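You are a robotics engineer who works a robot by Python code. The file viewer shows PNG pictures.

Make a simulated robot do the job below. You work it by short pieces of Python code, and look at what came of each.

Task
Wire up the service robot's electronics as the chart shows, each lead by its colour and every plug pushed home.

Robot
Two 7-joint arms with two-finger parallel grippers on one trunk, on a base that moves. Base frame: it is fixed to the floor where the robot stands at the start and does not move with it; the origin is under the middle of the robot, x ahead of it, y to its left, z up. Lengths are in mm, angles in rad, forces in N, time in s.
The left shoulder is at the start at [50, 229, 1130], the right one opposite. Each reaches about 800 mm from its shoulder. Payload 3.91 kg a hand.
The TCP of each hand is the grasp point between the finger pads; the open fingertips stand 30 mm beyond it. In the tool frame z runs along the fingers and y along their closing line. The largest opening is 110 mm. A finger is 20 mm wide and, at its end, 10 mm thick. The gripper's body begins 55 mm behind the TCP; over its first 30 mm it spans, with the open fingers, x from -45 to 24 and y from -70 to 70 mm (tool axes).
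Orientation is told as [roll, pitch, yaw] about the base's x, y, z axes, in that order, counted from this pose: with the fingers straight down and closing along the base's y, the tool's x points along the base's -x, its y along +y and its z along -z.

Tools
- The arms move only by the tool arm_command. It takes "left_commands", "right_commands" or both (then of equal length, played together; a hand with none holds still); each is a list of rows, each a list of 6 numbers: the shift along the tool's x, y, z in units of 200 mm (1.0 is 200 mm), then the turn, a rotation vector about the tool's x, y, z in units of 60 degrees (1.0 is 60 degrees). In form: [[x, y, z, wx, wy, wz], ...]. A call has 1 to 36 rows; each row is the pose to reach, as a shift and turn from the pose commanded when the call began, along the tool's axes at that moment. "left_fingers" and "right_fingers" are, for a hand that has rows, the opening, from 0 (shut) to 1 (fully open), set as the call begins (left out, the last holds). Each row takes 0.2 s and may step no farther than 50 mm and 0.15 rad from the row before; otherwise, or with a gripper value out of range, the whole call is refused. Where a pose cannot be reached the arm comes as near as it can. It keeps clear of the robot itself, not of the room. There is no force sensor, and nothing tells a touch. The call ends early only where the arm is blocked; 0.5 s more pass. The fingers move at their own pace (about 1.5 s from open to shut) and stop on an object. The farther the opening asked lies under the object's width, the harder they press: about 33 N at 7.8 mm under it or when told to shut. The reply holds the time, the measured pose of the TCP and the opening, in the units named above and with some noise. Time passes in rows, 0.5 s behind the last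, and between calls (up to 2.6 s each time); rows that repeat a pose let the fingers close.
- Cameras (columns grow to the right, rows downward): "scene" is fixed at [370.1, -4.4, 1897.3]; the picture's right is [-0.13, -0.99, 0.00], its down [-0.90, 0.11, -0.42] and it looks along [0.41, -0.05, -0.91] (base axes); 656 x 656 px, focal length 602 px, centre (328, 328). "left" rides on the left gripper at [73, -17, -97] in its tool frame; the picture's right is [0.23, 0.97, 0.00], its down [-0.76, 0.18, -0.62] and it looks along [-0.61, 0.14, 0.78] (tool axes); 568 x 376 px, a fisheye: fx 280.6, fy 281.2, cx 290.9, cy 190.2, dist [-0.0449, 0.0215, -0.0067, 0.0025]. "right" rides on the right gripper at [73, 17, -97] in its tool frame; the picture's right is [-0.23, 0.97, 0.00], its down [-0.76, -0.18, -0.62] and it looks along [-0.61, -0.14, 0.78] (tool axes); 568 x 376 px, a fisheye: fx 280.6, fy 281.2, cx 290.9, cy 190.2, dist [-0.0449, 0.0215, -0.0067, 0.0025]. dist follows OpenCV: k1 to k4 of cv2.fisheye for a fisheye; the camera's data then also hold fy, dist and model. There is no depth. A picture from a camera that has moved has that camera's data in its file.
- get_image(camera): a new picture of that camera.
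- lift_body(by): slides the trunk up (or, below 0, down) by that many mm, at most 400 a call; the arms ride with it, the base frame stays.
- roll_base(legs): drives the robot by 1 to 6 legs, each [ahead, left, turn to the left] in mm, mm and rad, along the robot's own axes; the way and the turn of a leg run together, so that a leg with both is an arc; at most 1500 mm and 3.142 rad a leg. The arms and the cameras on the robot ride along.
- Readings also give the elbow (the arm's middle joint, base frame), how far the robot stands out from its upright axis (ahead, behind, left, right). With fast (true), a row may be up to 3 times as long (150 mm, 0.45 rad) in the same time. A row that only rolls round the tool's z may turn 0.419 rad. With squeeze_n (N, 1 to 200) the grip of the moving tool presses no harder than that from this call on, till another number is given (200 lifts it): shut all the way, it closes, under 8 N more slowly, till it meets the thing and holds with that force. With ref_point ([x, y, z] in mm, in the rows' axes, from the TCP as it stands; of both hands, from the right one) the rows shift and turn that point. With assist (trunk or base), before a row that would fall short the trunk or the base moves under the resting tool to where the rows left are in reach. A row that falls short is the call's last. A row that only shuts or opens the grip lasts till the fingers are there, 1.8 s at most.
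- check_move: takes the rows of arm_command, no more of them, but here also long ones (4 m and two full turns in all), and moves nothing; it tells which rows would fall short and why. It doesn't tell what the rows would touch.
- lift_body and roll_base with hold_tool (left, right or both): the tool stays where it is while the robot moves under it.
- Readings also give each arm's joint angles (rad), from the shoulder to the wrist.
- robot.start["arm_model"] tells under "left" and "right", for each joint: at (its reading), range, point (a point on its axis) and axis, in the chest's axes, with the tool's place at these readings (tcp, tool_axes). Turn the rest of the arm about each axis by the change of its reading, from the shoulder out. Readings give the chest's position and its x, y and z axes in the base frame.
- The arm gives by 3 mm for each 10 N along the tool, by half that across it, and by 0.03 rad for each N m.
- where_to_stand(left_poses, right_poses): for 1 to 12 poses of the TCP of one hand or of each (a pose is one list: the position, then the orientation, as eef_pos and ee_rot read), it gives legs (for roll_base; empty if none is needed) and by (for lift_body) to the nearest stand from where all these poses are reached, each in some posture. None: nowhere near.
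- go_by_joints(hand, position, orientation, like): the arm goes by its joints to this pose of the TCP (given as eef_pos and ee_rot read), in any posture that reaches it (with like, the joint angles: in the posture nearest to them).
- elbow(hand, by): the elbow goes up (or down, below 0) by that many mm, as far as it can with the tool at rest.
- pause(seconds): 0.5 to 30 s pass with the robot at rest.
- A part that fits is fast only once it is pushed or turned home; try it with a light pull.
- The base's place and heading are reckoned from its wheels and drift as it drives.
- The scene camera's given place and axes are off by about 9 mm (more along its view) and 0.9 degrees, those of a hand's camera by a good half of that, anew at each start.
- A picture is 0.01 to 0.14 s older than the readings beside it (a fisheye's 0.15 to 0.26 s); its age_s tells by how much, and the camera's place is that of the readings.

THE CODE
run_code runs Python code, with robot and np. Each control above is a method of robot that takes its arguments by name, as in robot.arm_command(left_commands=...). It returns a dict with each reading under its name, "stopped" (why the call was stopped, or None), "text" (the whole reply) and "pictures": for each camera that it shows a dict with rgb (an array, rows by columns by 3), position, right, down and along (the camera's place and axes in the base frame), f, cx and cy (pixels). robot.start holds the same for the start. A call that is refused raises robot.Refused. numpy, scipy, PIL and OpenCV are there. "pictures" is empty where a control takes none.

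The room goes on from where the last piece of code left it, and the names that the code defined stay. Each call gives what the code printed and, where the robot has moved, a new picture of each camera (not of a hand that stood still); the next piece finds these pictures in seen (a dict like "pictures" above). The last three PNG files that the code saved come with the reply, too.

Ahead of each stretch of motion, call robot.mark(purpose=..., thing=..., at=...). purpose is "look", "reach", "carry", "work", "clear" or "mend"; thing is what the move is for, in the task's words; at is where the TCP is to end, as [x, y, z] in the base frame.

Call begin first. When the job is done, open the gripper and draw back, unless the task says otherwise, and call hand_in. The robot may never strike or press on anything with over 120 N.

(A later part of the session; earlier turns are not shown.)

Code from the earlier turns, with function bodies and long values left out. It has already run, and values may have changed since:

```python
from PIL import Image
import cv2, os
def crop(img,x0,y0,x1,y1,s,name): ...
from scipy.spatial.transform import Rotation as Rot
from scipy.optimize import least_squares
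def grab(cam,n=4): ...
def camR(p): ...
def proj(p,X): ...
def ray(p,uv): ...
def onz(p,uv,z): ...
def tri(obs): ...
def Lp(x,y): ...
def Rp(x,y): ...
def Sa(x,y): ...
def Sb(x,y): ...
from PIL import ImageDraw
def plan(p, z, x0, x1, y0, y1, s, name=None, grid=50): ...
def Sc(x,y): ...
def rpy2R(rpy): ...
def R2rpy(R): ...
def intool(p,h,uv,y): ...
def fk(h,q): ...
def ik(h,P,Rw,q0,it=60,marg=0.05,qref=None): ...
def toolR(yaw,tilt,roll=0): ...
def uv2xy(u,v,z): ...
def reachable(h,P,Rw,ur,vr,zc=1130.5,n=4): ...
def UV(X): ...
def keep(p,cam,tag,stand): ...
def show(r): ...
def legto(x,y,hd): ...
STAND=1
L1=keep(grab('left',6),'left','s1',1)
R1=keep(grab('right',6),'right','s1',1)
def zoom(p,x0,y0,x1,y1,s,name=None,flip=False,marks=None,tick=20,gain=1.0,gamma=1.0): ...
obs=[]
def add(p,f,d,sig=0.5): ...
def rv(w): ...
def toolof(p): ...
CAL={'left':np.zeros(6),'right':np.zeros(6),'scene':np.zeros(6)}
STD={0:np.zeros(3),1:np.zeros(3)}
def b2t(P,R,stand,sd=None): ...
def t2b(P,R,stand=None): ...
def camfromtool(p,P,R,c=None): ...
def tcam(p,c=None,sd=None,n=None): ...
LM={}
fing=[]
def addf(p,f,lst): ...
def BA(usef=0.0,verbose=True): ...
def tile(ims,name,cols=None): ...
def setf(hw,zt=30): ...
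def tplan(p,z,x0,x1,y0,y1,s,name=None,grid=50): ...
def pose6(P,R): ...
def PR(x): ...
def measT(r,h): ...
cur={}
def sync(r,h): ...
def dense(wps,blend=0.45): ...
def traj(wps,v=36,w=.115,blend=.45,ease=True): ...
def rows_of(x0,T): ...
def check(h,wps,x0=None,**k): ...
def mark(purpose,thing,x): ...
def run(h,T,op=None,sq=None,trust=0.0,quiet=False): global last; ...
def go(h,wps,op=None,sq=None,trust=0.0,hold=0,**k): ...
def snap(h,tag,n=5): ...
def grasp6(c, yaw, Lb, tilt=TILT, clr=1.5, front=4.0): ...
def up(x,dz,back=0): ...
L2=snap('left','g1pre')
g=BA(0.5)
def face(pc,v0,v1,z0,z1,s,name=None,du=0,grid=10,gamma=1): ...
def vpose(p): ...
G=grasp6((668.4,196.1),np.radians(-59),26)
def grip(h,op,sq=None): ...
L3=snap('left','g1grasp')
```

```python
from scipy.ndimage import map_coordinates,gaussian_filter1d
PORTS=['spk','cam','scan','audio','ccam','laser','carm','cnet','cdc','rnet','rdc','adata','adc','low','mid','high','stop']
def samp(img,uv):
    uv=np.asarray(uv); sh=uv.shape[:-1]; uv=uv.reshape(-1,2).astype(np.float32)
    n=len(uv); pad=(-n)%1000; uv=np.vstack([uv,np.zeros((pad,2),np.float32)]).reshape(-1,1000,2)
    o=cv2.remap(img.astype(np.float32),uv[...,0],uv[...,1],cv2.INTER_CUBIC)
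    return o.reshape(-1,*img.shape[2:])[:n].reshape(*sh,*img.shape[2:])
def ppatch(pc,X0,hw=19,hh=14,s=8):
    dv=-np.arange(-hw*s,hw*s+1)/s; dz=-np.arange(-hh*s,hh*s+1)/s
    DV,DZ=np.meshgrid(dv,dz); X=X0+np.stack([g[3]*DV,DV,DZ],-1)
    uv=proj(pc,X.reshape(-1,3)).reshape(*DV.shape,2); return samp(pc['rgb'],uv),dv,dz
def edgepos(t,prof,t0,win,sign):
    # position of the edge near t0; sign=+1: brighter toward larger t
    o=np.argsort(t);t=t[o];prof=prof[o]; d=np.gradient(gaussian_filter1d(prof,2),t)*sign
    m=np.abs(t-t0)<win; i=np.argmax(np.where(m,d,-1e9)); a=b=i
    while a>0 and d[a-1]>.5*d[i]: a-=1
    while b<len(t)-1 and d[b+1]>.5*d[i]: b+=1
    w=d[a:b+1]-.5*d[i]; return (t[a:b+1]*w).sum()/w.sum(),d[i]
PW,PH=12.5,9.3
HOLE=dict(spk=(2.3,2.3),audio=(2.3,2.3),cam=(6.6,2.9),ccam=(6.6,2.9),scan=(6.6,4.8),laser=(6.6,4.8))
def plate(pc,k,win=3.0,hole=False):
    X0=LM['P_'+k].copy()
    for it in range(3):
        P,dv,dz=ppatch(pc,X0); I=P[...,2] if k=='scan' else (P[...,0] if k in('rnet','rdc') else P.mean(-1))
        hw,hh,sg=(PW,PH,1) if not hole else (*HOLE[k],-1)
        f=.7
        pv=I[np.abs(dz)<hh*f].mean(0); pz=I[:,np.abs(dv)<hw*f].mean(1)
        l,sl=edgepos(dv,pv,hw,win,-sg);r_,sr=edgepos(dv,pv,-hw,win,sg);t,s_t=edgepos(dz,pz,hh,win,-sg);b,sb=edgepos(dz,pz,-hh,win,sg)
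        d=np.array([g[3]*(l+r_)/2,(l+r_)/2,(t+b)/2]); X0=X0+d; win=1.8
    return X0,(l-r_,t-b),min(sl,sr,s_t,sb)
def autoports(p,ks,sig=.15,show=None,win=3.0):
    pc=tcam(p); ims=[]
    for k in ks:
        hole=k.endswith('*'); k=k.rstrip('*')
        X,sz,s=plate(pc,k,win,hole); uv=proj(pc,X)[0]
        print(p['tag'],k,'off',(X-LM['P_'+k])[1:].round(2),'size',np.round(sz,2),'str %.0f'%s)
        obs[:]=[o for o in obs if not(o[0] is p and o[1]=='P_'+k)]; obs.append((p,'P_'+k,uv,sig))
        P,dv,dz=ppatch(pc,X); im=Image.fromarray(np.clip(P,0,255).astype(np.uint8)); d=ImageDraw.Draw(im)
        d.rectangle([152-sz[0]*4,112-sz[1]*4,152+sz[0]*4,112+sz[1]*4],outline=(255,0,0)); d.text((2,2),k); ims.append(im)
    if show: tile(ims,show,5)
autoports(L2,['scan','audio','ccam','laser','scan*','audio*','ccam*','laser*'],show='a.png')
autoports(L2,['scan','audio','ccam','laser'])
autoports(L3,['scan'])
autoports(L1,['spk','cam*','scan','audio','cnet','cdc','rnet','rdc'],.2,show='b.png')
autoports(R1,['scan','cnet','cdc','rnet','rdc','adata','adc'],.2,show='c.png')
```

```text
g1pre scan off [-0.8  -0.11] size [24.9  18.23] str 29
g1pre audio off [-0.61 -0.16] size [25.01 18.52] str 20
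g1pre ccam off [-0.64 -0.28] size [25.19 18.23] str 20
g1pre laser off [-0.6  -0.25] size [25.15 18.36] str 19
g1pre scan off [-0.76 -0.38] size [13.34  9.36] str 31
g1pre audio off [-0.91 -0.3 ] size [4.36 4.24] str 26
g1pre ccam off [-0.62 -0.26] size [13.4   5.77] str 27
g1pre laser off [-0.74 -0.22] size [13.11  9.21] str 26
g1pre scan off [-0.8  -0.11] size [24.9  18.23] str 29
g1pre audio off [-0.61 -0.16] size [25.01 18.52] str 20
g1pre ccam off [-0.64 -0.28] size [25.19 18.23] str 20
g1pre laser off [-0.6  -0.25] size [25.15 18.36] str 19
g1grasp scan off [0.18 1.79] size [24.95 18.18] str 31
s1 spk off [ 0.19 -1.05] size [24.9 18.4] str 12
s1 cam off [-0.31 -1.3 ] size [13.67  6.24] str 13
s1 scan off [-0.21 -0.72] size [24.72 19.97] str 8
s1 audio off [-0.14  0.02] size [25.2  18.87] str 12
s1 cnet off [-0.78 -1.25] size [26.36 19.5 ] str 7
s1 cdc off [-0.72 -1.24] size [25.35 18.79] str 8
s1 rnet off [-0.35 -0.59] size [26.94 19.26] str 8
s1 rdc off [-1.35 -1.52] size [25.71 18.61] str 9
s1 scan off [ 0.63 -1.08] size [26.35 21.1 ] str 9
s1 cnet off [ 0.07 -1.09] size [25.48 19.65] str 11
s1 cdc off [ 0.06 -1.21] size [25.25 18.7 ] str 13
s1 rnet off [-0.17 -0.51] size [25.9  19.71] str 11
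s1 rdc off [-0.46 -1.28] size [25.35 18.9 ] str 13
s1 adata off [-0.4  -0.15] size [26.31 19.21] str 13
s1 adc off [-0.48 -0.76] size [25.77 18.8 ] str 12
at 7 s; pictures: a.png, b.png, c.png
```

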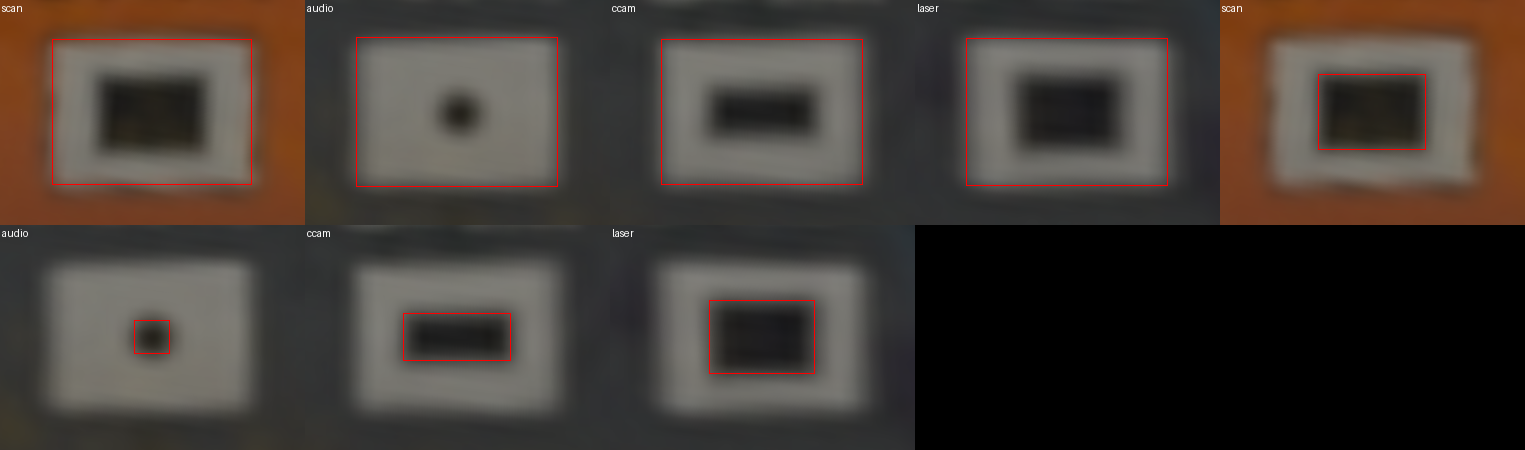

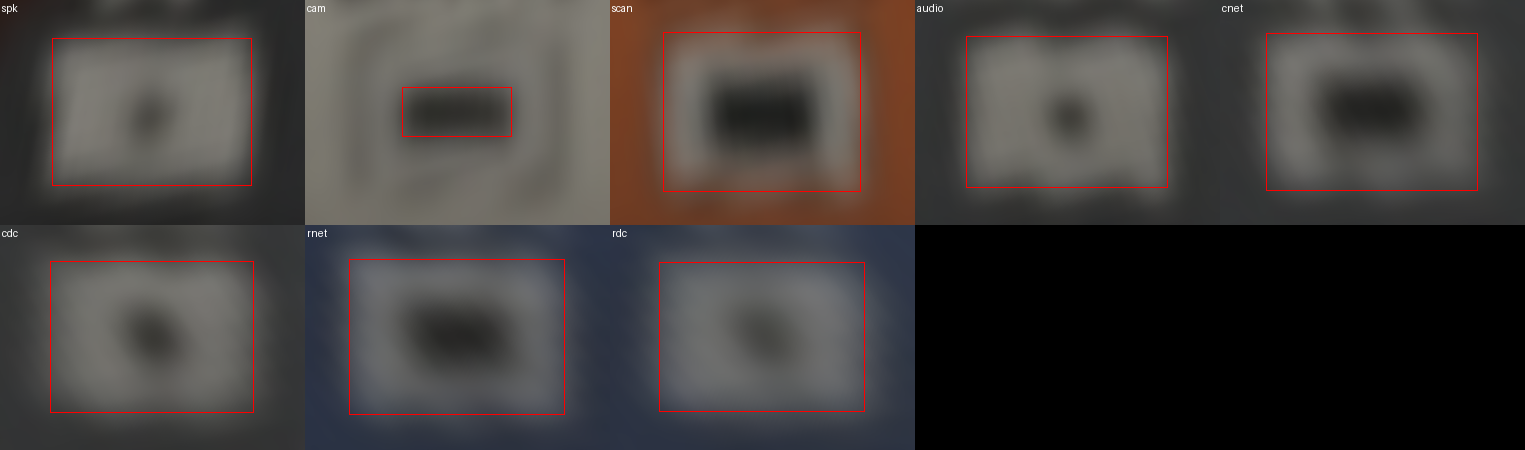

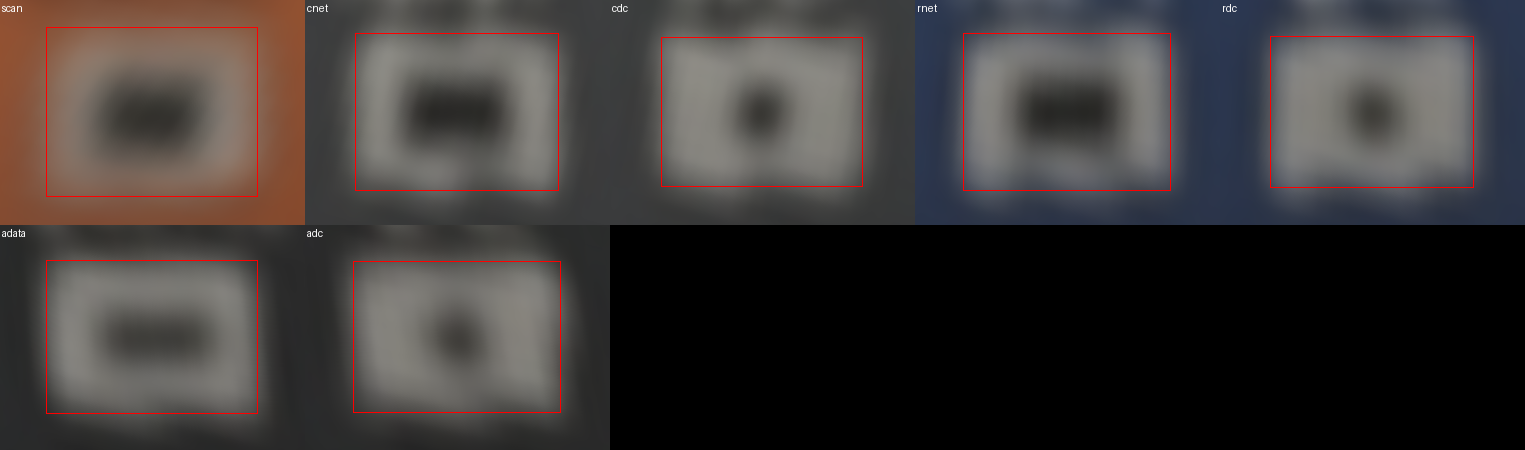

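```python
add(L3,lambda a,b:(567.8-a/2.7,290-b/2.7),dict(C_scanL=(95,191),C_scanR=(237,167),C_compL=(274,161),redB=(1276,207),tealA=(1116,282),tealB=(1235,352),greenB=(1000,418)),0.7)
addf(L3,lambda a,b:(a,b),[])
obs[:]=[o for o in obs if not(o[0] is L2 and o[1]=='x2')]
DEV={'audio':['ccam','laser','carm','cnet','cdc'],'rnet':['rdc'],'adata':['adc'],'low':['mid','high','stop']}
def BA(usef=0.5,verbose=True,last_n=3):
    names=sorted({o[1] for o in obs}); vs=[]
    for o in obs:
        if not any(o[0] is v for v in vs): vs.append(o[0])
    for k in names:
        if k not in LM:
            oo=[(tcam(o[0]),o[2]) for o in obs if o[1]==k]
            LM[k]=tri(oo)[0] if len(oo)>1 else onz(oo[0][0],oo[0][1],g[1] if k[0]=='P' else g[0])[0]
    sts=[s for s in STD if s>0]; hv=[v for v in vs if v['cam']!='scene']
    x0=np.r_[CAL['left'],CAL['right'],CAL['scene'],np.ravel([STD[s] for s in sts]),np.ravel([v.get('n',np.zeros(6)) for v in hv]),np.ravel([LM[k] for k in names]),g[:6] if len(g)>4 else np.r_[g,40,1]]
    idx={k:i for i,k in enumerate(names)}
    grp=[(v,np.array([idx[o[1]] for o in obs if o[0] is v]),np.array([o[2] for o in obs if o[0] is v]),np.array([o[3] for o in obs if o[0] is v])) for v in vs]
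    pr=[(idx['P_'+a],idx['P_'+b],i+1) for a in DEV for i,b in enumerate(DEV[a])]; pr=np.array(pr)
    def unpack(x):
        c={'left':x[:6],'right':x[6:12],'scene':x[12:18]}; i=18
        sd={0:np.zeros(3)}
        for s in sts: sd[s]=x[i:i+3]; i+=3
        n={}
        for v in hv: n[id(v)]=x[i:i+6]; i+=6
        return c,sd,n,x[i:-6].reshape(-1,3),x[-6:]
    isP=np.array([k[:2]=='P_' for k in names]);isC=np.array([k[:2]=='C_' for k in names]);isO=~isP&~isC
    hO=np.array([3. if k[0] in'xw' and k[1].isdigit() else 6.3 for k in names])
    cache={}
    def res(x,detail=False):
        c,sd,n,X,g=unpack(x); out=[]
        for j,(v,ii,uv,sg) in enumerate(grp):
            key=(j,c[v['cam']].tobytes(),sd[v['stand']].tobytes(),n.get(id(v),np.zeros(1)).tobytes(),X[ii].tobytes())
            if key not in cache: cache[key]=proj(tcam(v,c[v['cam']],sd[v['stand']],n.get(id(v))),X[ii])-uv
            e=cache[key]
            if detail and j>=len(grp)-last_n: print(v['cam'],v['tag'],np.sqrt((e**2).mean()).round(2),'n',np.round(n.get(id(v),0),3),[(names[j],ee.round(1)) for j,ee,s_ in zip(ii,e,sg) if np.abs(ee).max()>2.5*s_])
            out.append((e/sg[:,None]).ravel())
        key=('f',x[:12].tobytes())
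        if key not in cache: cache[key]=np.ravel([(proj(camfromtool(p,np.zeros(3),np.eye(3),c[p['cam']]),Xf)[0]-uv)/usef for p,Xf,uv in fing])
        out.append(cache[key])
        for h in('left','right'): out.append(c[h]/np.r_[3,3,3,.006,.006,.006])
        out.append(c['scene']/np.r_[6,6,9,.01,.01,.01])
        for s in sts: out.append(sd[s]/np.r_[15,15,.03])
        for v in hv: out.append(n[id(v)]/np.r_[.7,.7,.7,.002,.002,.002])
        out+= [(X[isC,2]-g[0])/.5,(X[isO,2]-g[0]-hO[isO])/1.5,(X[isP,2]-g[1])/.1,(X[isP,0]-g[2]-g[3]*X[isP,1])/.3,(X[isC,0]-g[5]-g[2]-g[3]*X[isC,1])/.7,
               (X[pr[:,0],1]-X[pr[:,1],1]-g[4]*pr[:,2])/.1]
        return np.concatenate(out)
    sol=least_squares(res,x0,x_scale='jac',loss='soft_l1',f_scale=2,max_nfev=15,ftol=1e-5)
    c,sd,n,X,gg=unpack(sol.x)
    CAL.update(c);STD.update(sd)
    for v in hv: v['n']=n[id(v)]
    for k in names: LM[k]=X[idx[k]]
    if verbose:
        res(sol.x,True); sg=np.sqrt(np.diag(np.linalg.inv(sol.jac.T@sol.jac)))
        for i,h in enumerate(('left','right')): print(h,c[h][:3].round(1),c[h][3:].round(4),'+-',sg[6*i:6*i+3].round(1),sg[6*i+3:6*i+6].round(4))
        print(sd[STAND].round(3),'g',gg.round(4),sg[-6:].round(3))
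    return gg
g=BA()
def plugR(x): return Rot.from_euler('ZYX',[x[3],-x[4],x[5]]).as_matrix()   # yaw, pitch(up +), roll
# edges: name -> (axis along, signs of the other two)
EDG={'ft':(1,(1,0,1)),'rt':(1,(-1,0,1)),'rb':(1,(-1,0,-1)),'fb':(1,(1,0,-1)),'lt':(0,(0,1,1)),'Rt':(0,(0,-1,1)),'lb':(0,(0,1,-1)),'Rb':(0,(0,-1,-1)),
     'rl':(2,(-1,1,0)),'rR':(2,(-1,-1,0)),'fl':(2,(1,1,0)),'fR':(2,(1,-1,0))}
def edgepts(pc,x,e,ts,rr):
    ax,sg=EDG[e]; sg=np.array(sg,float); R=plugR(x); half=np.array(x[6:9])/2-rr
    P=np.tile(sg*half,(len(ts),1)); P[:,ax]=np.array(ts)*half[ax]
    v=R.T@(pc['position']-x[:3])-P.mean(0); o=[i for i in range(3) if i!=ax]
    vis=[v[i]*sg[i]>0 for i in o]
    if sum(vis)==1:
        n=np.cross(np.eye(3)[ax],v); n/=np.linalg.norm(n); n*=np.sign(n@sg)
    else: n=sg/np.sqrt(2)
    return (P+rr*n)@R.T+x[:3],sum(vis)
def boxmarks(pc,x,rr=1.2,tip=None):
    ms=[]
    for e in EDG:
        P,vis=edgepts(pc,x,e,np.linspace(-1,1,5),rr)
        if vis: ms.append((proj(pc,P),(255,0,255,200) if vis==1 else (0,255,255,160),1))
    if tip is not None: ms.append((proj(pc,x[:3]+plugR(x)@np.array([x[6]/2+tip,0,0])),(255,255,0)))
    return ms
def findedges(pc,x,edges,rr,win):
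    out=[]
    for e,(t0,t1) in edges.items():
        ts=np.linspace(t0,t1,7); P,vis=edgepts(pc,x,e,ts,rr)
        if not vis: continue
        uv=proj(pc,P); d=uv[-1]-uv[0]; d/=np.linalg.norm(d); n=np.array([-d[1],d[0]]); s=np.arange(-win-2,win+2.01,.1)
        for grp in([0,1,2,3],[3,4,5,6]):
            pr=samp(pc['rgb'],uv[grp][:,None,:]+s[None,:,None]*n).mean(0)
            gm=np.linalg.norm(np.gradient(gaussian_filter1d(pr,3,axis=0),.1,axis=0),axis=1)
            sc=np.where(np.abs(s)<=win,gm*np.exp(-(s/win)**2*.5),0); i=np.argmax(sc); a=b=i
            while a>0 and gm[a-1]>.6*gm[i]: a-=1
            while b<len(s)-1 and gm[b+1]>.6*gm[i]: b+=1
            w=gm[a:b+1]-.6*gm[i]; off=(s[a:b+1]*w).sum()/w.sum()
            out.append((e,ts[grp].mean(),uv[grp].mean(0)+off*n,n,gm[i],vis))
    return out
def fitbox(pc,x0,sig,edges=None,rr=1.2,win=3.,its=3,verbose=True):
    x0=np.array(x0,float); x=x0.copy(); sig=np.array(sig,float)
    edges=edges or {e:(-.8,.8) for e in EDG}
    for it in range(its):
        E=findedges(pc,x,edges,rr,win if it==0 else 1.5)
        def res(x,w=True):
            r=np.array([(proj(pc,edgepts(pc,x,e,[t],rr)[0])[0]-uv)@n for e,t,uv,n,gm,vis in E])
            if not w: return r
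            return np.r_[r/np.array([(.2+3/gm)*(1 if vis==1 else 2) for e,t,uv,n,gm,vis in E]),(x-x0)/sig]
        sol=least_squares(res,x,loss='soft_l1',x_scale=sig); x=sol.x
    if verbose:
        print('box',x[:3].round(2),x[3:6].round(3),x[6:].round(2),'| res',' '.join('%s:%.1f'%(e[0],r) for e,r in zip(E,res(x,False))))
    return x,[(np.array([e[2] for e in E]),(255,255,0,200))]
def around(p,pc,X,hw=32,s=9,marks=None,gamma=.8,name=None):
    c=proj(pc,X)[0].round(); return zoom(p,c[0]-hw,c[1]-hw,c[0]+hw,c[1]+hw,s,name,True,marks,10,gamma=gamma)
ims=[]
ZT=g[0]
for p,c,yaw in((L2,(668.6,196.3),-59),(L2,(623.6,170),-61),(L3,(623.6,170),-61)):
    pc=tcam(p); x,m=fitbox(pc,[c[0],c[1],ZT+6,np.radians(yaw),0,0,28,12,12],[3,3,.2,.1,.005,.005,2,.5,.5])
    ims.append(around(p,pc,x[:3],30,8,boxmarks(pc,x,tip=12)+m))
tile(ims,'a.png')
```

```text
right s0 0.23 n [ 0.031 -0.282  0.108  0.001 -0.001 -0.001] []
left g1pre 0.3 n [-0.689  0.639  1.347 -0.001 -0.001  0.001] []
left g1grasp 0.32 n [-0.3   -0.222 -0.79   0.     0.001 -0.001] []
left [ 2.  -0.5 -0.4] [-0.0012 -0.0035  0.004 ] +- [0.3 0.3 0.4] [0.0015 0.0018 0.0018]
right [ 2.5  2.  -5.7] [ 0.0039 -0.0093 -0.0016] +- [0.4 0.4 0.4] [0.002  0.0024 0.002 ]
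[-3.208 -1.678  0.002] g [797.9463 836.3157 919.6353  -0.0107  40.0352   2.8663] [0.824 0.764 1.798 0.003 0.102 0.451]
box [667.89 196.61 803.94] [-1.033 -0.     0.001] [27.33 12.76 11.77] | res ft:0.3 ft:-0.2 rt:0.0 rt:0.1 rb:-0.1 rb:-0.0 lt:0.3 lt:-0.2 Rt:-1.9 Rt:-1.2 Rb:0.9 Rb:-0.0 rl:-0.1 rl:0.1 rR:-0.2 rR:-0.5 fR:0.0 fR:0.1
box [623.54 170.8  803.95] [-1.072 -0.    -0.001] [27.78 12.7  11.83] | res ft:0.0 ft:-0.1 rt:-0.0 rt:0.3 rb:-0.1 rb:0.1 lt:-0.5 lt:2.3 Rt:-0.3 Rt:0.1 lb:-0.5 lb:0.0 rl:0.7 rl:1.7 rR:-0.0 rR:0.0 fl:-0.0 fl:0.0
box [623.65 170.58 803.95] [-1.07 -0.   -0.  ] [28.   12.68 12.02] | res ft:0.2 ft:-0.4 rt:-0.1 rt:0.3 rb:-2.0 rb:0.2 lt:-0.2 lt:2.3 Rt:-0.2 Rt:0.1 lb:-0.4 lb:0.2 rl:0.6 rl:0.3 rR:0.0 rR:0.0 fl:-0.0 fl:-0.1
at 7 s; pictures: a.png
```

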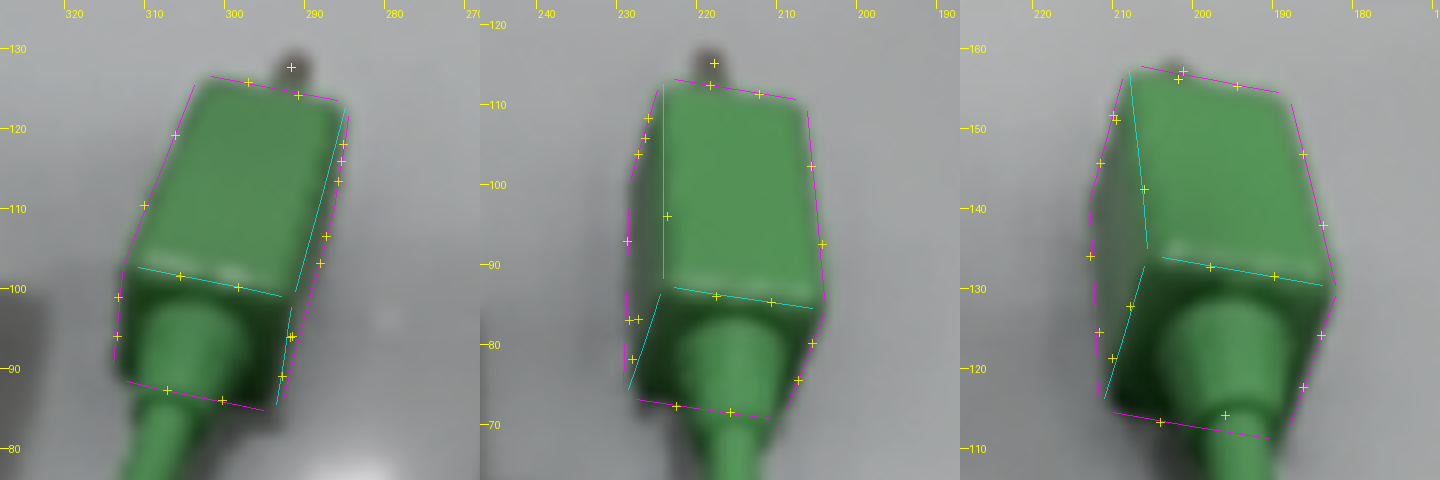

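```python
DIM={'green':(28,12.8,12,12.5)}
def inhand(p,kind,c0=None,edges=None,zs=.2,ps=.01,win=4.):
    pc=tcam(p); t=vpose(p); P,R=PR(t); L,W,H,tp=DIM[kind]
    if c0 is None:
        b=30*np.sin(t[4])+10*np.cos(t[4])+4-L/2; c0=P[:2]+b*np.array([np.cos(t[3]),np.sin(t[3])])
    edges=edges or {'ft':(-.1,.8) if p['cam']=='left' else(-.8,.1),'rt':(-.7,.7),'lt':(-.8,.8),'rl':(-.7,.7),'rR':(-.7,.7),'Rt':(-.8,-.2)}
    x,m=fitbox(pc,[c0[0],c0[1],ZT+H/2,t[3],0,t[5],L,W,H],[3,3,zs,.01,ps,.005,.2,.3,.1],edges,win=win)
    c=R.T@(x[:3]-P); Rp_=R.T@plugR(x); print('in tool',c.round(2),'axis',Rp_[:,0].round(3),'pitch to tool',np.degrees(t[4]-x[4]).round(2))
    return c,Rp_,around(p,pc,x[:3],30,10,boxmarks(pc,x,tip=tp)+m)
cH,RH,im=inhand(L3,'green'); im.save('a.png')
print(vpose(L3).round(3),ZT)
for k in PORTS: print(k,LM['P_'+k].round(1))
```

```text
box [667.46 196.21 803.91] [-1.006 -0.004 -0.001] [27.94 12.38 12.  ] | res ft:0.1 ft:-0.0 rt:-0.2 rt:0.0 lt:-0.3 lt:0.5 rl:-0.9 rl:-0.1 rR:-0.1 rR:-0.5 Rt:0.3 Rt:1.4
in tool [ 0.06  0.41 29.81] axis [-0.846  0.03   0.532] pitch to tool 32.17
[659.095 209.512 829.25   -1.036   0.557  -0.   ] 797.9462906872562
spk [914.7 465.9 836.3]
cam [915.6 371.2 836.3]
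scan [916.7 276.5 836.4]
audio [917.6 201.8 836.3]
ccam [917.8 161.8 836.3]
laser [918.4 121.8 836.3]
carm [918.9  81.7 836.3]
cnet [919.1  41.7 836.3]
cdc [919.6   1.7 836.3]
rnet [920.3 -68.2 836.3]
rdc [ 920.8 -108.3  836.3]
adata [ 921.6 -183.9  836.3]
adc [ 922.1 -223.9  836.3]
low [ 922.8 -293.9  836.3]
mid [ 923.2 -333.9  836.3]
high [ 923.6 -374.   836.3]
stop [ 924.1 -414.   836.3]
at 7 s; pictures: a.png
```

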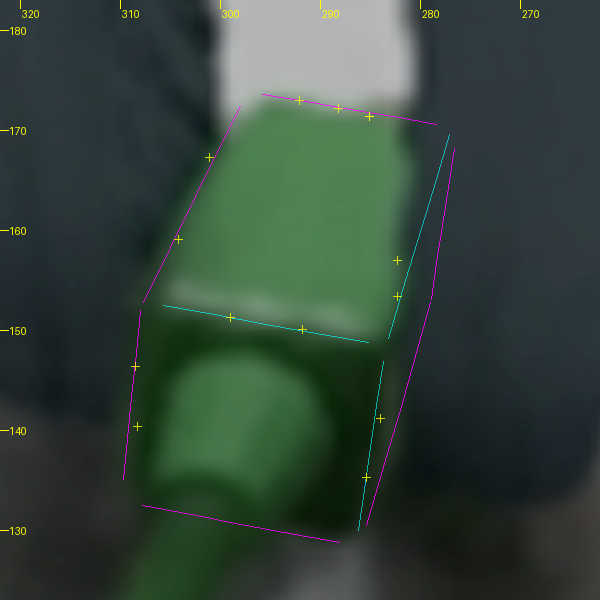

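```python
def inhand(p,kind,c0=None,edges=None,zs=.2,ps=.01,win=4.,z0=None,pit=0):
    pc=tcam(p); t=vpose(p); P,R=PR(t); L,W,H,tp=DIM[kind]
    if c0 is None:
        b=30*np.sin(t[4])+10*np.cos(t[4])+4-L/2; c0=P[:2]+b*np.array([np.cos(t[3]),np.sin(t[3])])
    if edges is None:
        edges={'ft':(-.1,.8),'rt':(-.7,.7),'lt':(-.8,.8),'rl':(-.7,.7),'rR':(-.7,.7)} if p['cam']=='left' else {'ft':(-.8,.1),'rt':(-.7,.7),'Rt':(-.8,.8),'rl':(-.7,.7),'rR':(-.7,.7)}
    x,m=fitbox(pc,[c0[0],c0[1],ZT+H/2 if z0 is None else z0,t[3],pit,t[5],L,W,H],[3,3,zs,.002,ps,.003,.2,.3,.1],edges,win=win)
    c=R.T@(x[:3]-P); Rp_=R.T@plugR(x); print('in tool',c.round(2),'axis',Rp_[:,0].round(3),'pitch to tool',np.degrees(t[4]-x[4]).round(2))
    return dict(c=c,R=Rp_,kind=kind,view=p),around(p,pc,x[:3],30,10,boxmarks(pc,x,tip=tp)+m)
HOLD={}
HOLD['left'],im=inhand(L3,'green'); im.save('a.png')
def atport(h,k,gap,dv=0,dz=0):
    "tool pose with the plug's tip gap mm before the plate"
    H=HOLD[h]; L,W,Hh,tp=DIM[H['kind']]; yaw=-g[3]
    a=H['R'][:,0]; tilt=np.arctan2(a[2],-a[0]); R=toolR(yaw,tilt)
    n=np.array([np.cos(yaw),np.sin(yaw),0]); c=LM['P_'+k]+[0,dv,dz]-n*(gap+tp+L/2)
    return np.r_[c-R@H['c'],yaw,tilt,0]
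cur['left']=vpose(L3)
T1=atport('left','spk',8); print(T1)
mark('carry','green lead, first plug to SPEAKER: IN',atport('left','spk',-12))
go('left',[up(cur['left'],75),up(T1,40,75),up(T1,0,25),T1],v=32,blend=.4)
L4=snap('left','g1port')
zoom(L4,0,0,568,290,2.7,'b.png',True)
```

```text
box [667.09 196.01 803.93] [-1.035 -0.004 -0.   ] [27.94 12.78 12.  ] | res ft:0.0 ft:0.1 rt:-0.2 rt:0.1 lt:-0.1 lt:1.4 rl:-1.2 rl:-0.2 rR:0.4 rR:-0.1
in tool [ 0.07  0.   29.79] axis [-0.847  0.     0.532] pitch to tool 32.16
[864.37536116 465.38799806 861.56882958   0.01072822   0.56132128   0.        ]
left 16 rows; stopped None | at [862.6 466.1 860.8] [0.015 0.56  0.003] | err [-1.7  0.7 -0.8] [ 0.004 -0.001  0.003] | w 11.9 | q [1.374, 1.056, -1.656, 1.801, -2.197, 0.983, -2.164] t 11.1
at 11 s; pictures: scene, left, a.png, b.png
```

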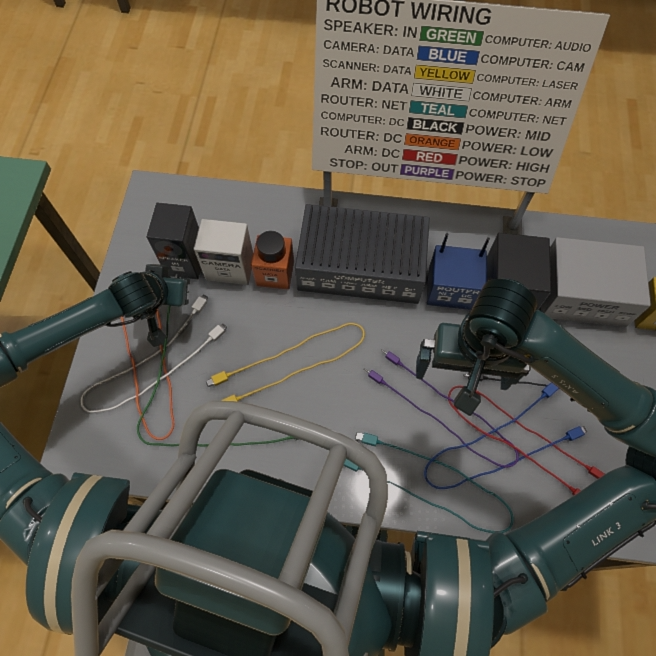

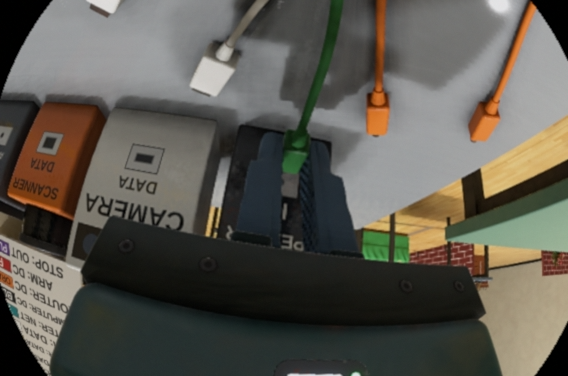

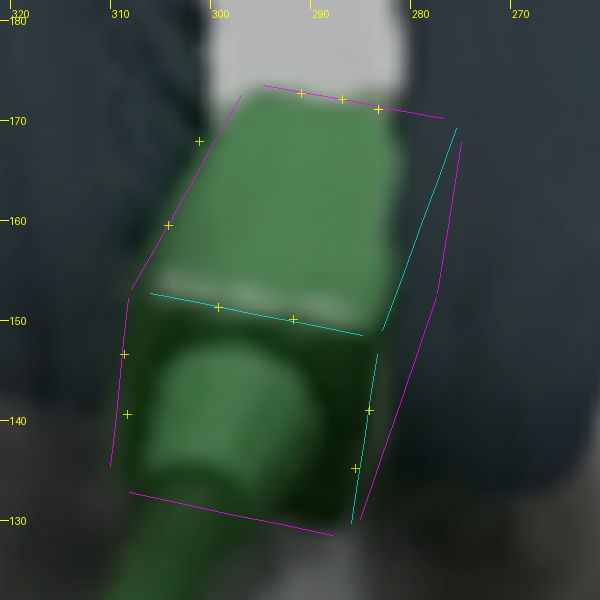

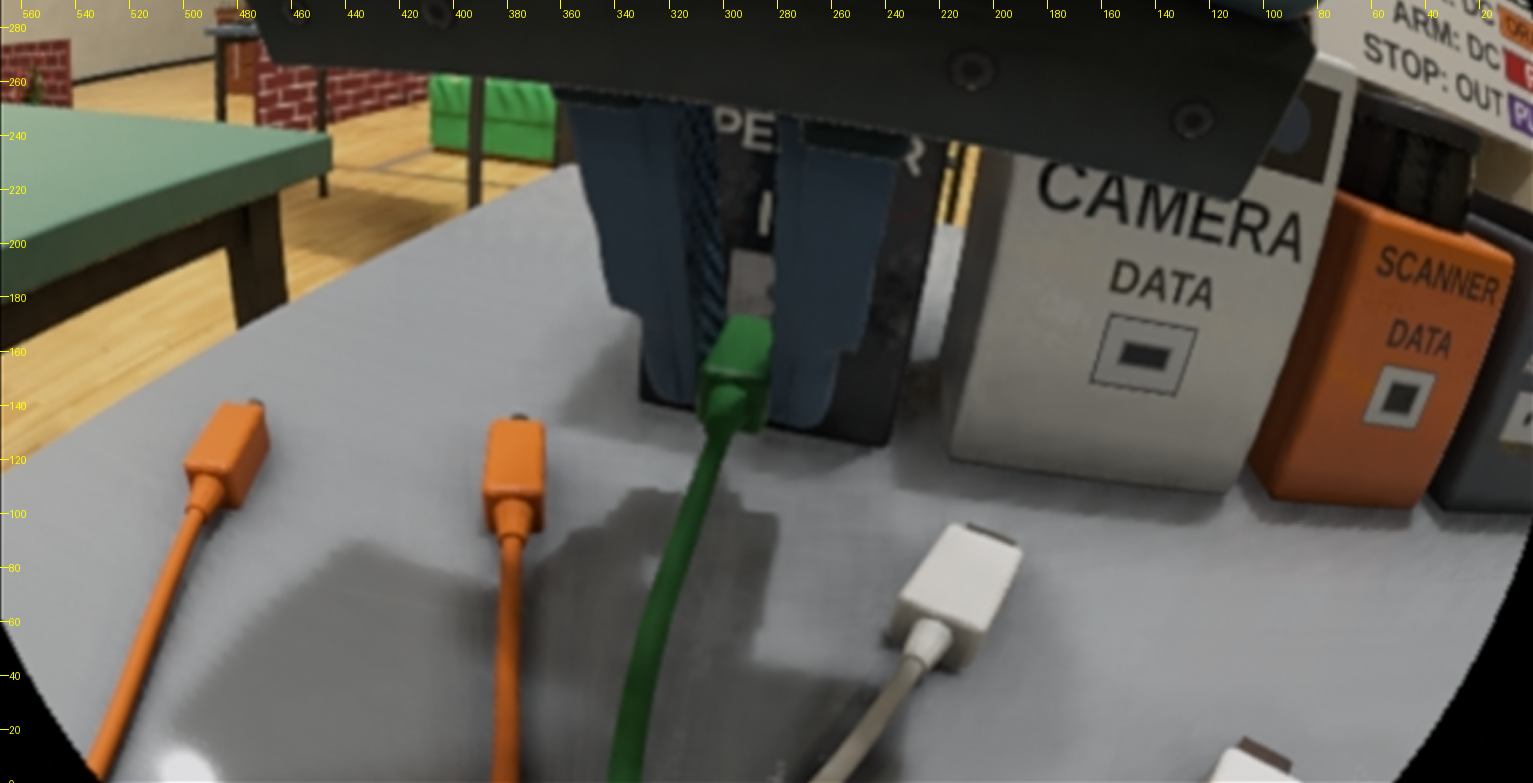

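```python
autoports(L4,['cam*','scan*','scan'],show='a.png')
tile([zoom(L4,262,155,312,205,12,None,True,tick=10,gamma=.7),zoom(L4,310,125,350,165,15,None,True,tick=10,gamma=.7),zoom(L4,205,105,255,155,12,None,True,tick=10,gamma=.7),
      zoom(L4,80,90,130,140,12,None,True,tick=10,gamma=.7),zoom(L4,20,85,70,135,12,None,True,tick=10,gamma=.7),zoom(L3,262,155,312,205,12,None,True,tick=10,gamma=.7)],'b.png',3)
```

```text
g1port cam off [4.04 2.6 ] size [13.15  5.77] str 42
g1port scan off [-4.26  2.47] size [15.26  9.78] str 0
g1port scan off [6.66 2.86] size [24.32 17.55] str 26
at 11 s; pictures: a.png, b.png
```

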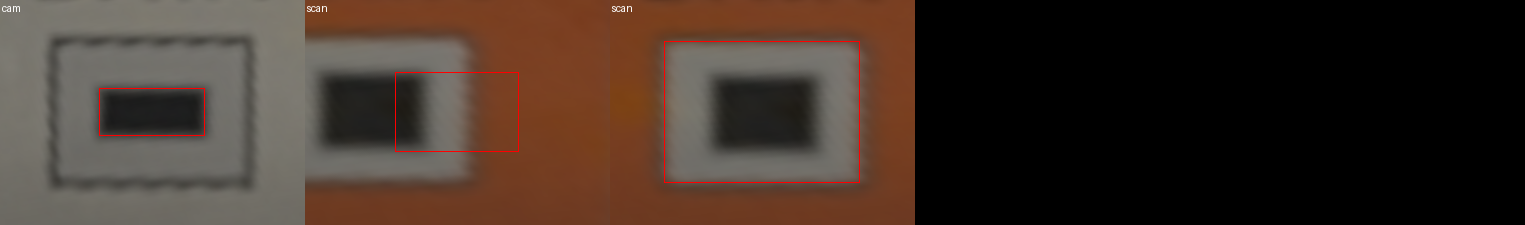

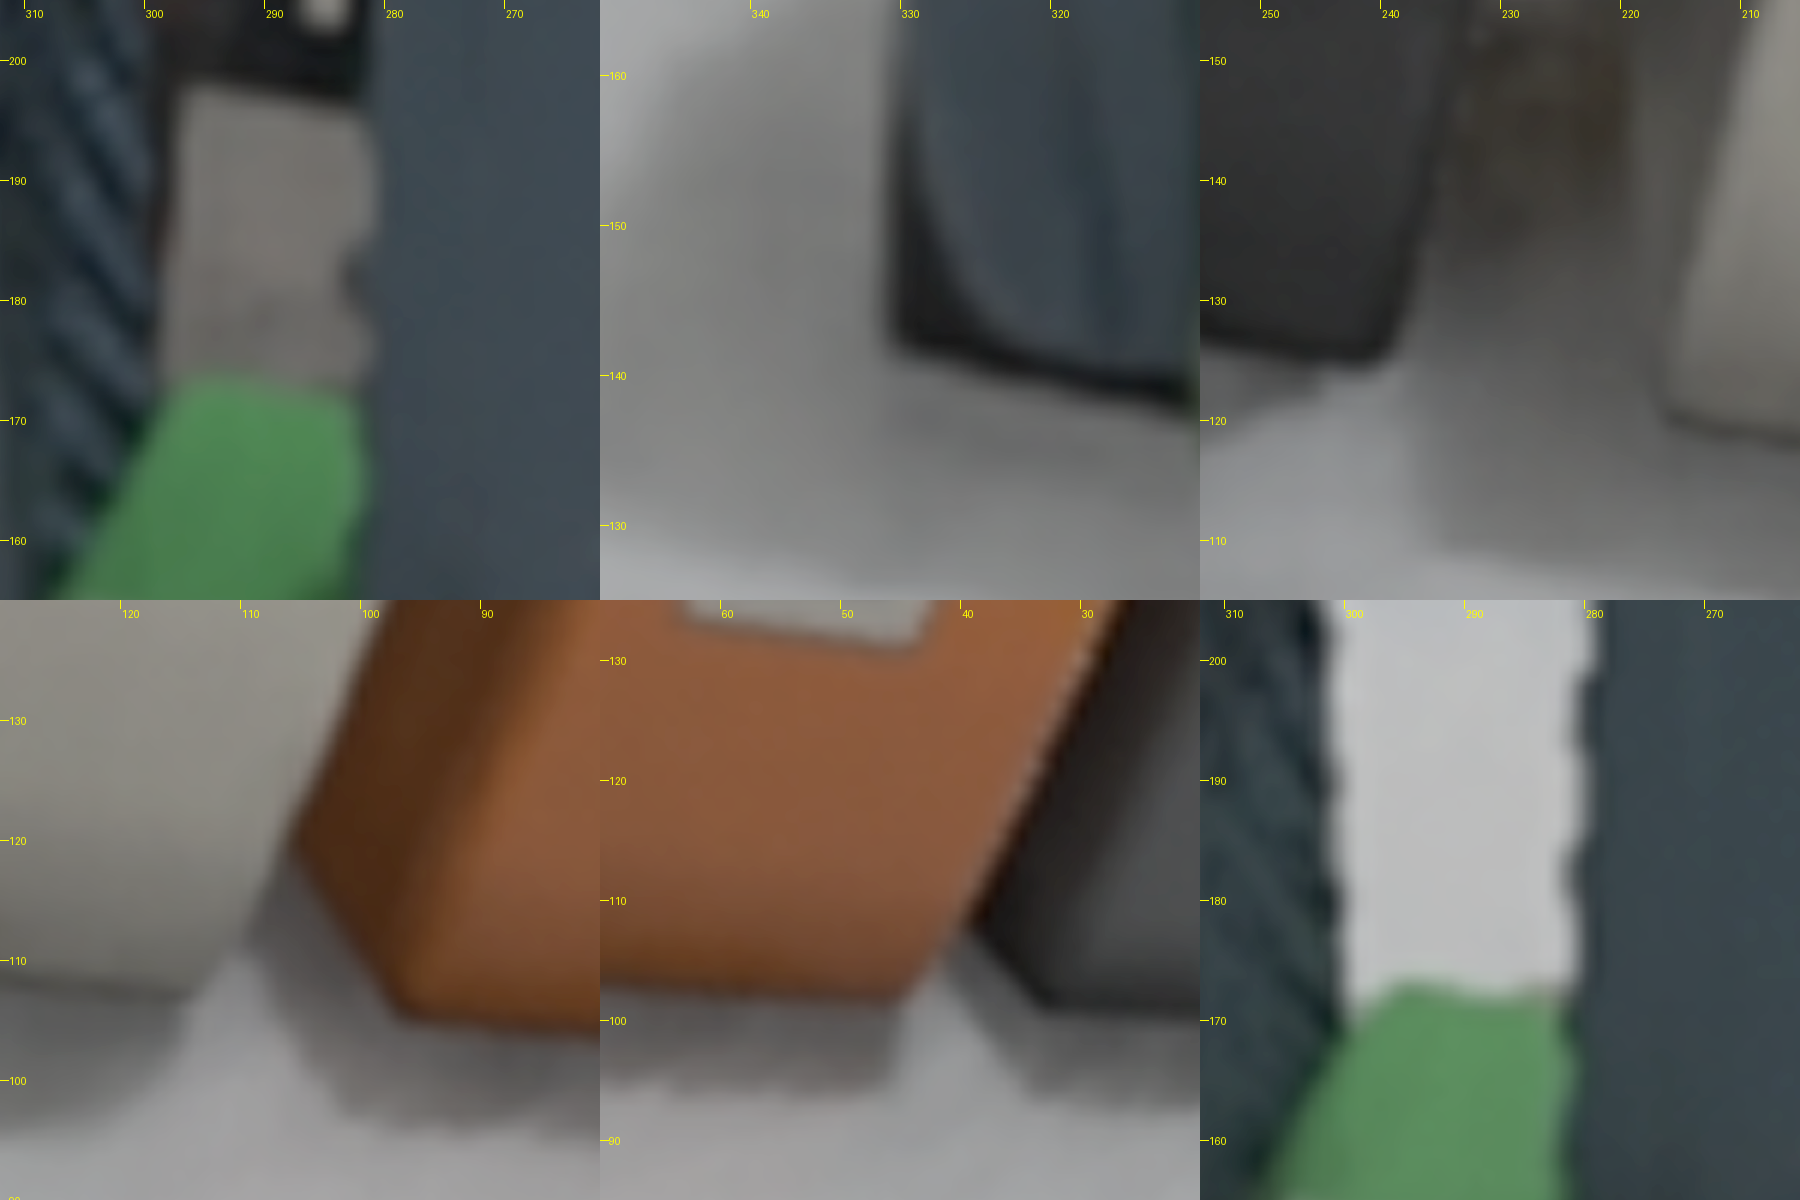

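```python
add(L4,lambda a,b:(a,b),dict(C_spkL=(331,141.6),C_spkR=(239,123.6),C_scanL=(96.5,104.6),C_scanR=(45.5,100.8),C_compL=(33,100.8),C_camL=(216.5,119.5),C_camR=(114.5,106.5)),0.6)
add(L1,lambda a,b:(480-a/3.2,270-b/3.2),dict(C_camL=(512,284),C_camR=(673,302)),.7)
add(L4,lambda a,b:(567.8-a/2.7,290-b/2.7),dict(orA=(227,455),orB=(515,476),whA=(953,597)),.8)
g=BA(); ZT=g[0]
def onface(pc,uv):
    d=ray(pc,uv); o=pc['position']; t=(g[2]+g[3]*o[1]-o[0])/(d[:,0]-g[3]*d[:,1]); return o+d*t[:,None]
pc=tcam(L4)
print(onface(pc,[(297.2,198.5),(283.5,182.3)]).round(2),LM['P_spk'].round(2),(LM['C_spkL']+LM['C_spkR'])/2,(LM['C_camL']+LM['C_camR'])/2,LM['P_cam'],(LM['C_scanL']+LM['C_scanR'])/2,LM['P_scan'])
face(pc,250,510,790,870,6,'a.png',gamma=.7)
autoports(L4,['cam*','scan'])
print(vpose(L4).round(3))
```

```text
left g1pre 0.34 n [-0.24   0.963  1.332 -0.    -0.001  0.002] []
left g1grasp 0.32 n [ 0.119  0.068 -0.917  0.001  0.001 -0.   ] []
left g1port 0.49 n [-2.122 -0.967 -0.4    0.002  0.    -0.004] []
left [ 2.3 -0.4 -0.6] [-0.0013 -0.0046  0.0054] +- [0.3 0.3 0.4] [0.0014 0.0018 0.0017]
right [ 2.6  2.2 -5.7] [ 0.0044 -0.0103 -0.0009] +- [0.4 0.4 0.4] [0.002  0.0024 0.002 ]
[-3.237 -1.8    0.002] g [797.7429 836.475  920.7916  -0.0097  40.1172   2.531 ] [0.669 0.601 1.657 0.003 0.095 0.406]
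[[916.16 479.29 846.28]
 [916.25 469.12 836.94]] [916.24 466.41 836.47] [918.81630017 466.57118949 797.86488871] [919.38252469 372.28311412 797.60663539] [917.41577642 371.92563416 836.52704137] [920.4847264  276.86970726 797.63416104] [918.27063011 276.81639838 836.50300375]
g1port cam off [0.06 0.1 ] size [13.54  5.93] str 41
g1port scan off [0.19 0.09] size [25.13 18.07] str 26
[862.753 465.969 859.4     0.01    0.558   0.005]
at 11 s; pictures: a.png
```

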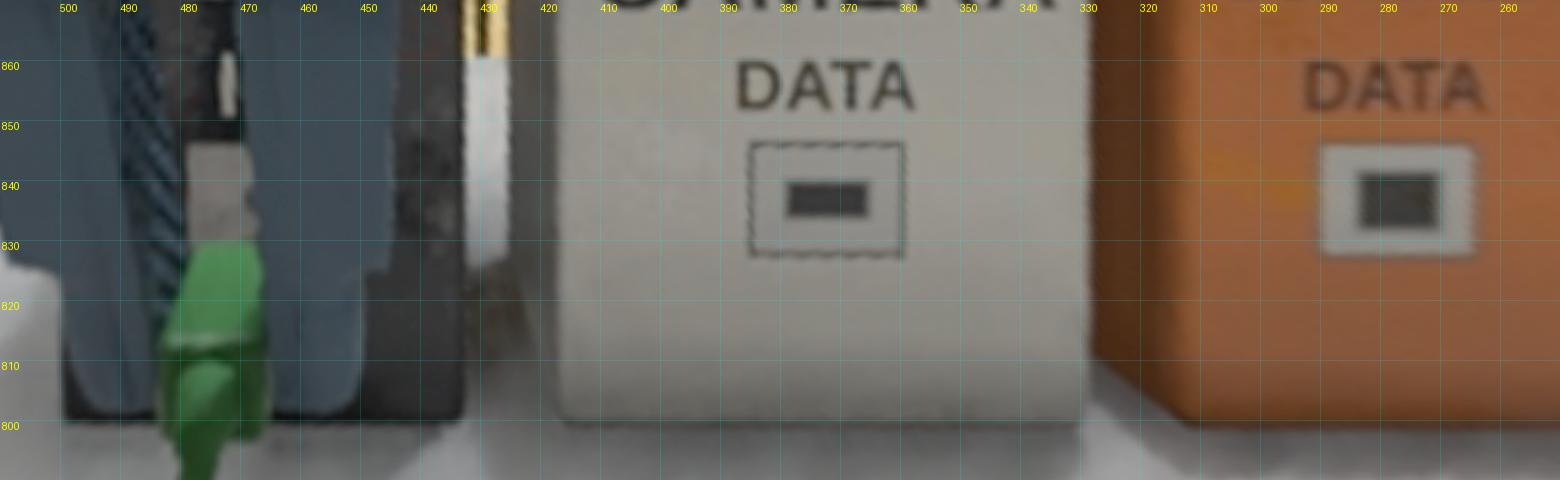

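```python
import inspect
obs.append((L4,'P_spk',proj(pc,[916.25,466.8,837.0])[0],.25))
g=BA(); ZT=g[0]
HOLD['left'],im=inhand(L3,'green')
cur['left']=vpose(L4)
def tipof(h,x):
    H=HOLD[h];L,W,Hh,tp=DIM[H['kind']];P,R=PR(x); return P+R@(H['c']+H['R'][:,0]*(L/2+tp))
print('tip - port',(tipof('left',cur['left'])-LM['P_spk']).round(2),LM['P_spk'].round(2),onface(tcam(L4),[(297.2,198.5),(283.5,182.3)]).round(2))
print(atport('left','spk',0)-cur['left'])
d=np.abs(L4['rgb'].astype(int)-L3['rgb']).astype(np.uint8)
tile([zoom(L3,270,120,320,185,10,None,True,tick=10,gamma=.7),zoom(L4,270,120,320,185,10,None,True,tick=10,gamma=.7)],'a.png')
```

```text
left g1pre 0.34 n [-0.222  1.018  1.336 -0.    -0.001  0.002] []
left g1grasp 0.32 n [ 0.133  0.106 -0.932  0.001  0.001 -0.   ] []
left g1port 0.49 n [-1.877 -1.074 -0.656  0.001  0.    -0.003] []
left [ 2.3 -0.4 -0.6] [-0.0011 -0.0049  0.0055] +- [0.3 0.3 0.4] [0.0014 0.0018 0.0017]
right [ 2.7  2.3 -5.7] [ 0.005  -0.0107 -0.0004] +- [0.4 0.4 0.4] [0.002  0.0024 0.002 ]
[-2.768 -1.985  0.001] g [797.6574 836.4669 921.438   -0.0093  40.1415   2.5297] [0.684 0.615 1.662 0.003 0.095 0.406]
box [668.22 195.75 803.65] [-1.035 -0.003 -0.   ] [27.95 12.8  12.  ] | res ft:-0.0 ft:0.1 rt:-0.2 rt:0.1 lt:-0.1 lt:1.4 rl:-1.1 rl:-0.2 rR:0.3 rR:-0.1
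in tool [-0.12  0.1  30.06] axis [-0.848  0.     0.531] pitch to tool 32.05
tip - port [-11.12  -0.16  -2.86] [917.18 466.3  836.51] [[916.98 478.82 846.  ]
 [917.08 468.64 836.67]]
[11.06812995  0.29917347  2.7778245  -0.00078047  0.0018395  -0.00370233]
at 11 s; pictures: a.png
```

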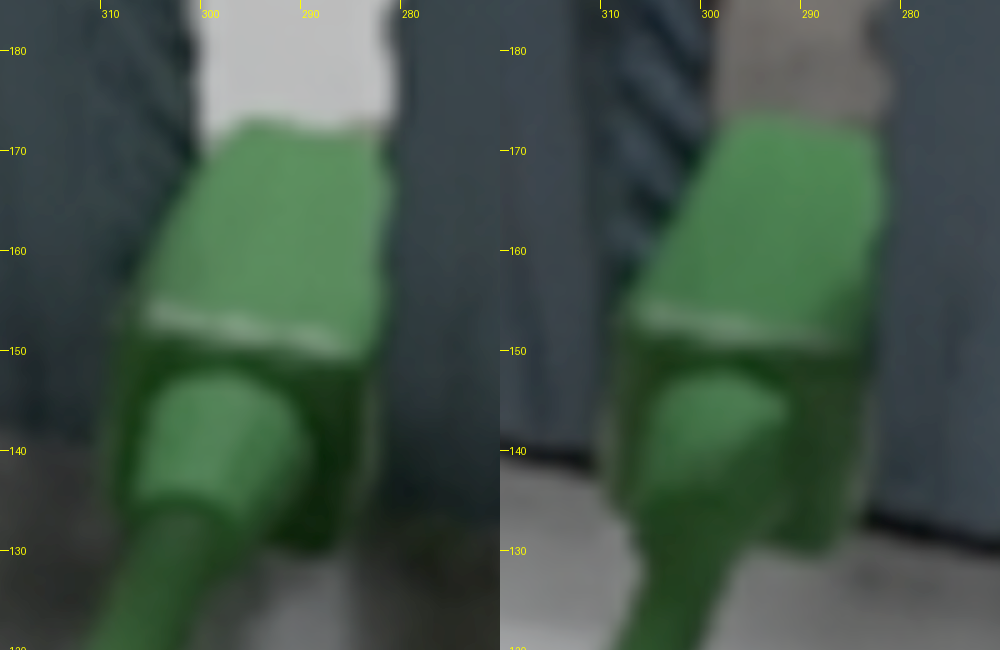

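```python
mark('work','green lead, first plug into SPEAKER: IN',atport('left','spk',-12.5))
Tt=atport('left','spk',-2.5)
go('left',[atport('left','spk',5),Tt],v=4,blend=.3,trust=1)
L5=snap('left','g1in')
def viewfit(p,ref,pts,prior,sig=(1.5,1.5,1.5,.002,.002,.002)):
    "pose of view p from point matches (3D in table frame -> uv), with prior tool pose"
    X=np.array([a for a,b,c in pts]);uv=np.array([b for a,b,c in pts]);sg=np.array([c for a,b,c in pts])
    def res(x): return np.r_[((proj(camfromtool(p,*PR(x)),X)-uv)/sg[:,None]).ravel(),(x-prior)/np.array(sig)]
    s=least_squares(res,prior,loss='soft_l1',f_scale=2,x_scale=np.array(sig)); 
    return s.x,res(s.x)[:-6].reshape(-1,2)*sg[:,None]
def setpose(p,x):
    P,R=b2t(*toolof(p),p['stand']); P2,R2=PR(x); p['n']=np.r_[P2-P,Rot.from_matrix(R2@R.T).as_rotvec()]
setpose(L5,Tt)
autoports(L5,['cam*','scan'],show='a.png')
tile([zoom(L4,230,110,350,210,6,None,True,tick=10,gamma=.7),zoom(L5,230,110,350,210,6,None,True,tick=10,gamma=.7)],'b.png')
```

```text
left 6 rows; stopped None | at [878.5 467.1 864.2] [ 0.016  0.555 -0.003] | err [1.3 1.2 2.3] [ 0.007 -0.004 -0.003] | w 11.9 | q [1.382, 1.023, -1.648, 1.74, -2.155, 0.979, -2.204] t 12.5
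g1in cam off [ 0.33 -0.32] size [13.52  5.9 ] str 42
g1in scan off [ 0.18 -0.69] size [25.23 18.07] str 26
at 12 s; pictures: scene, left, a.png, b.png
```

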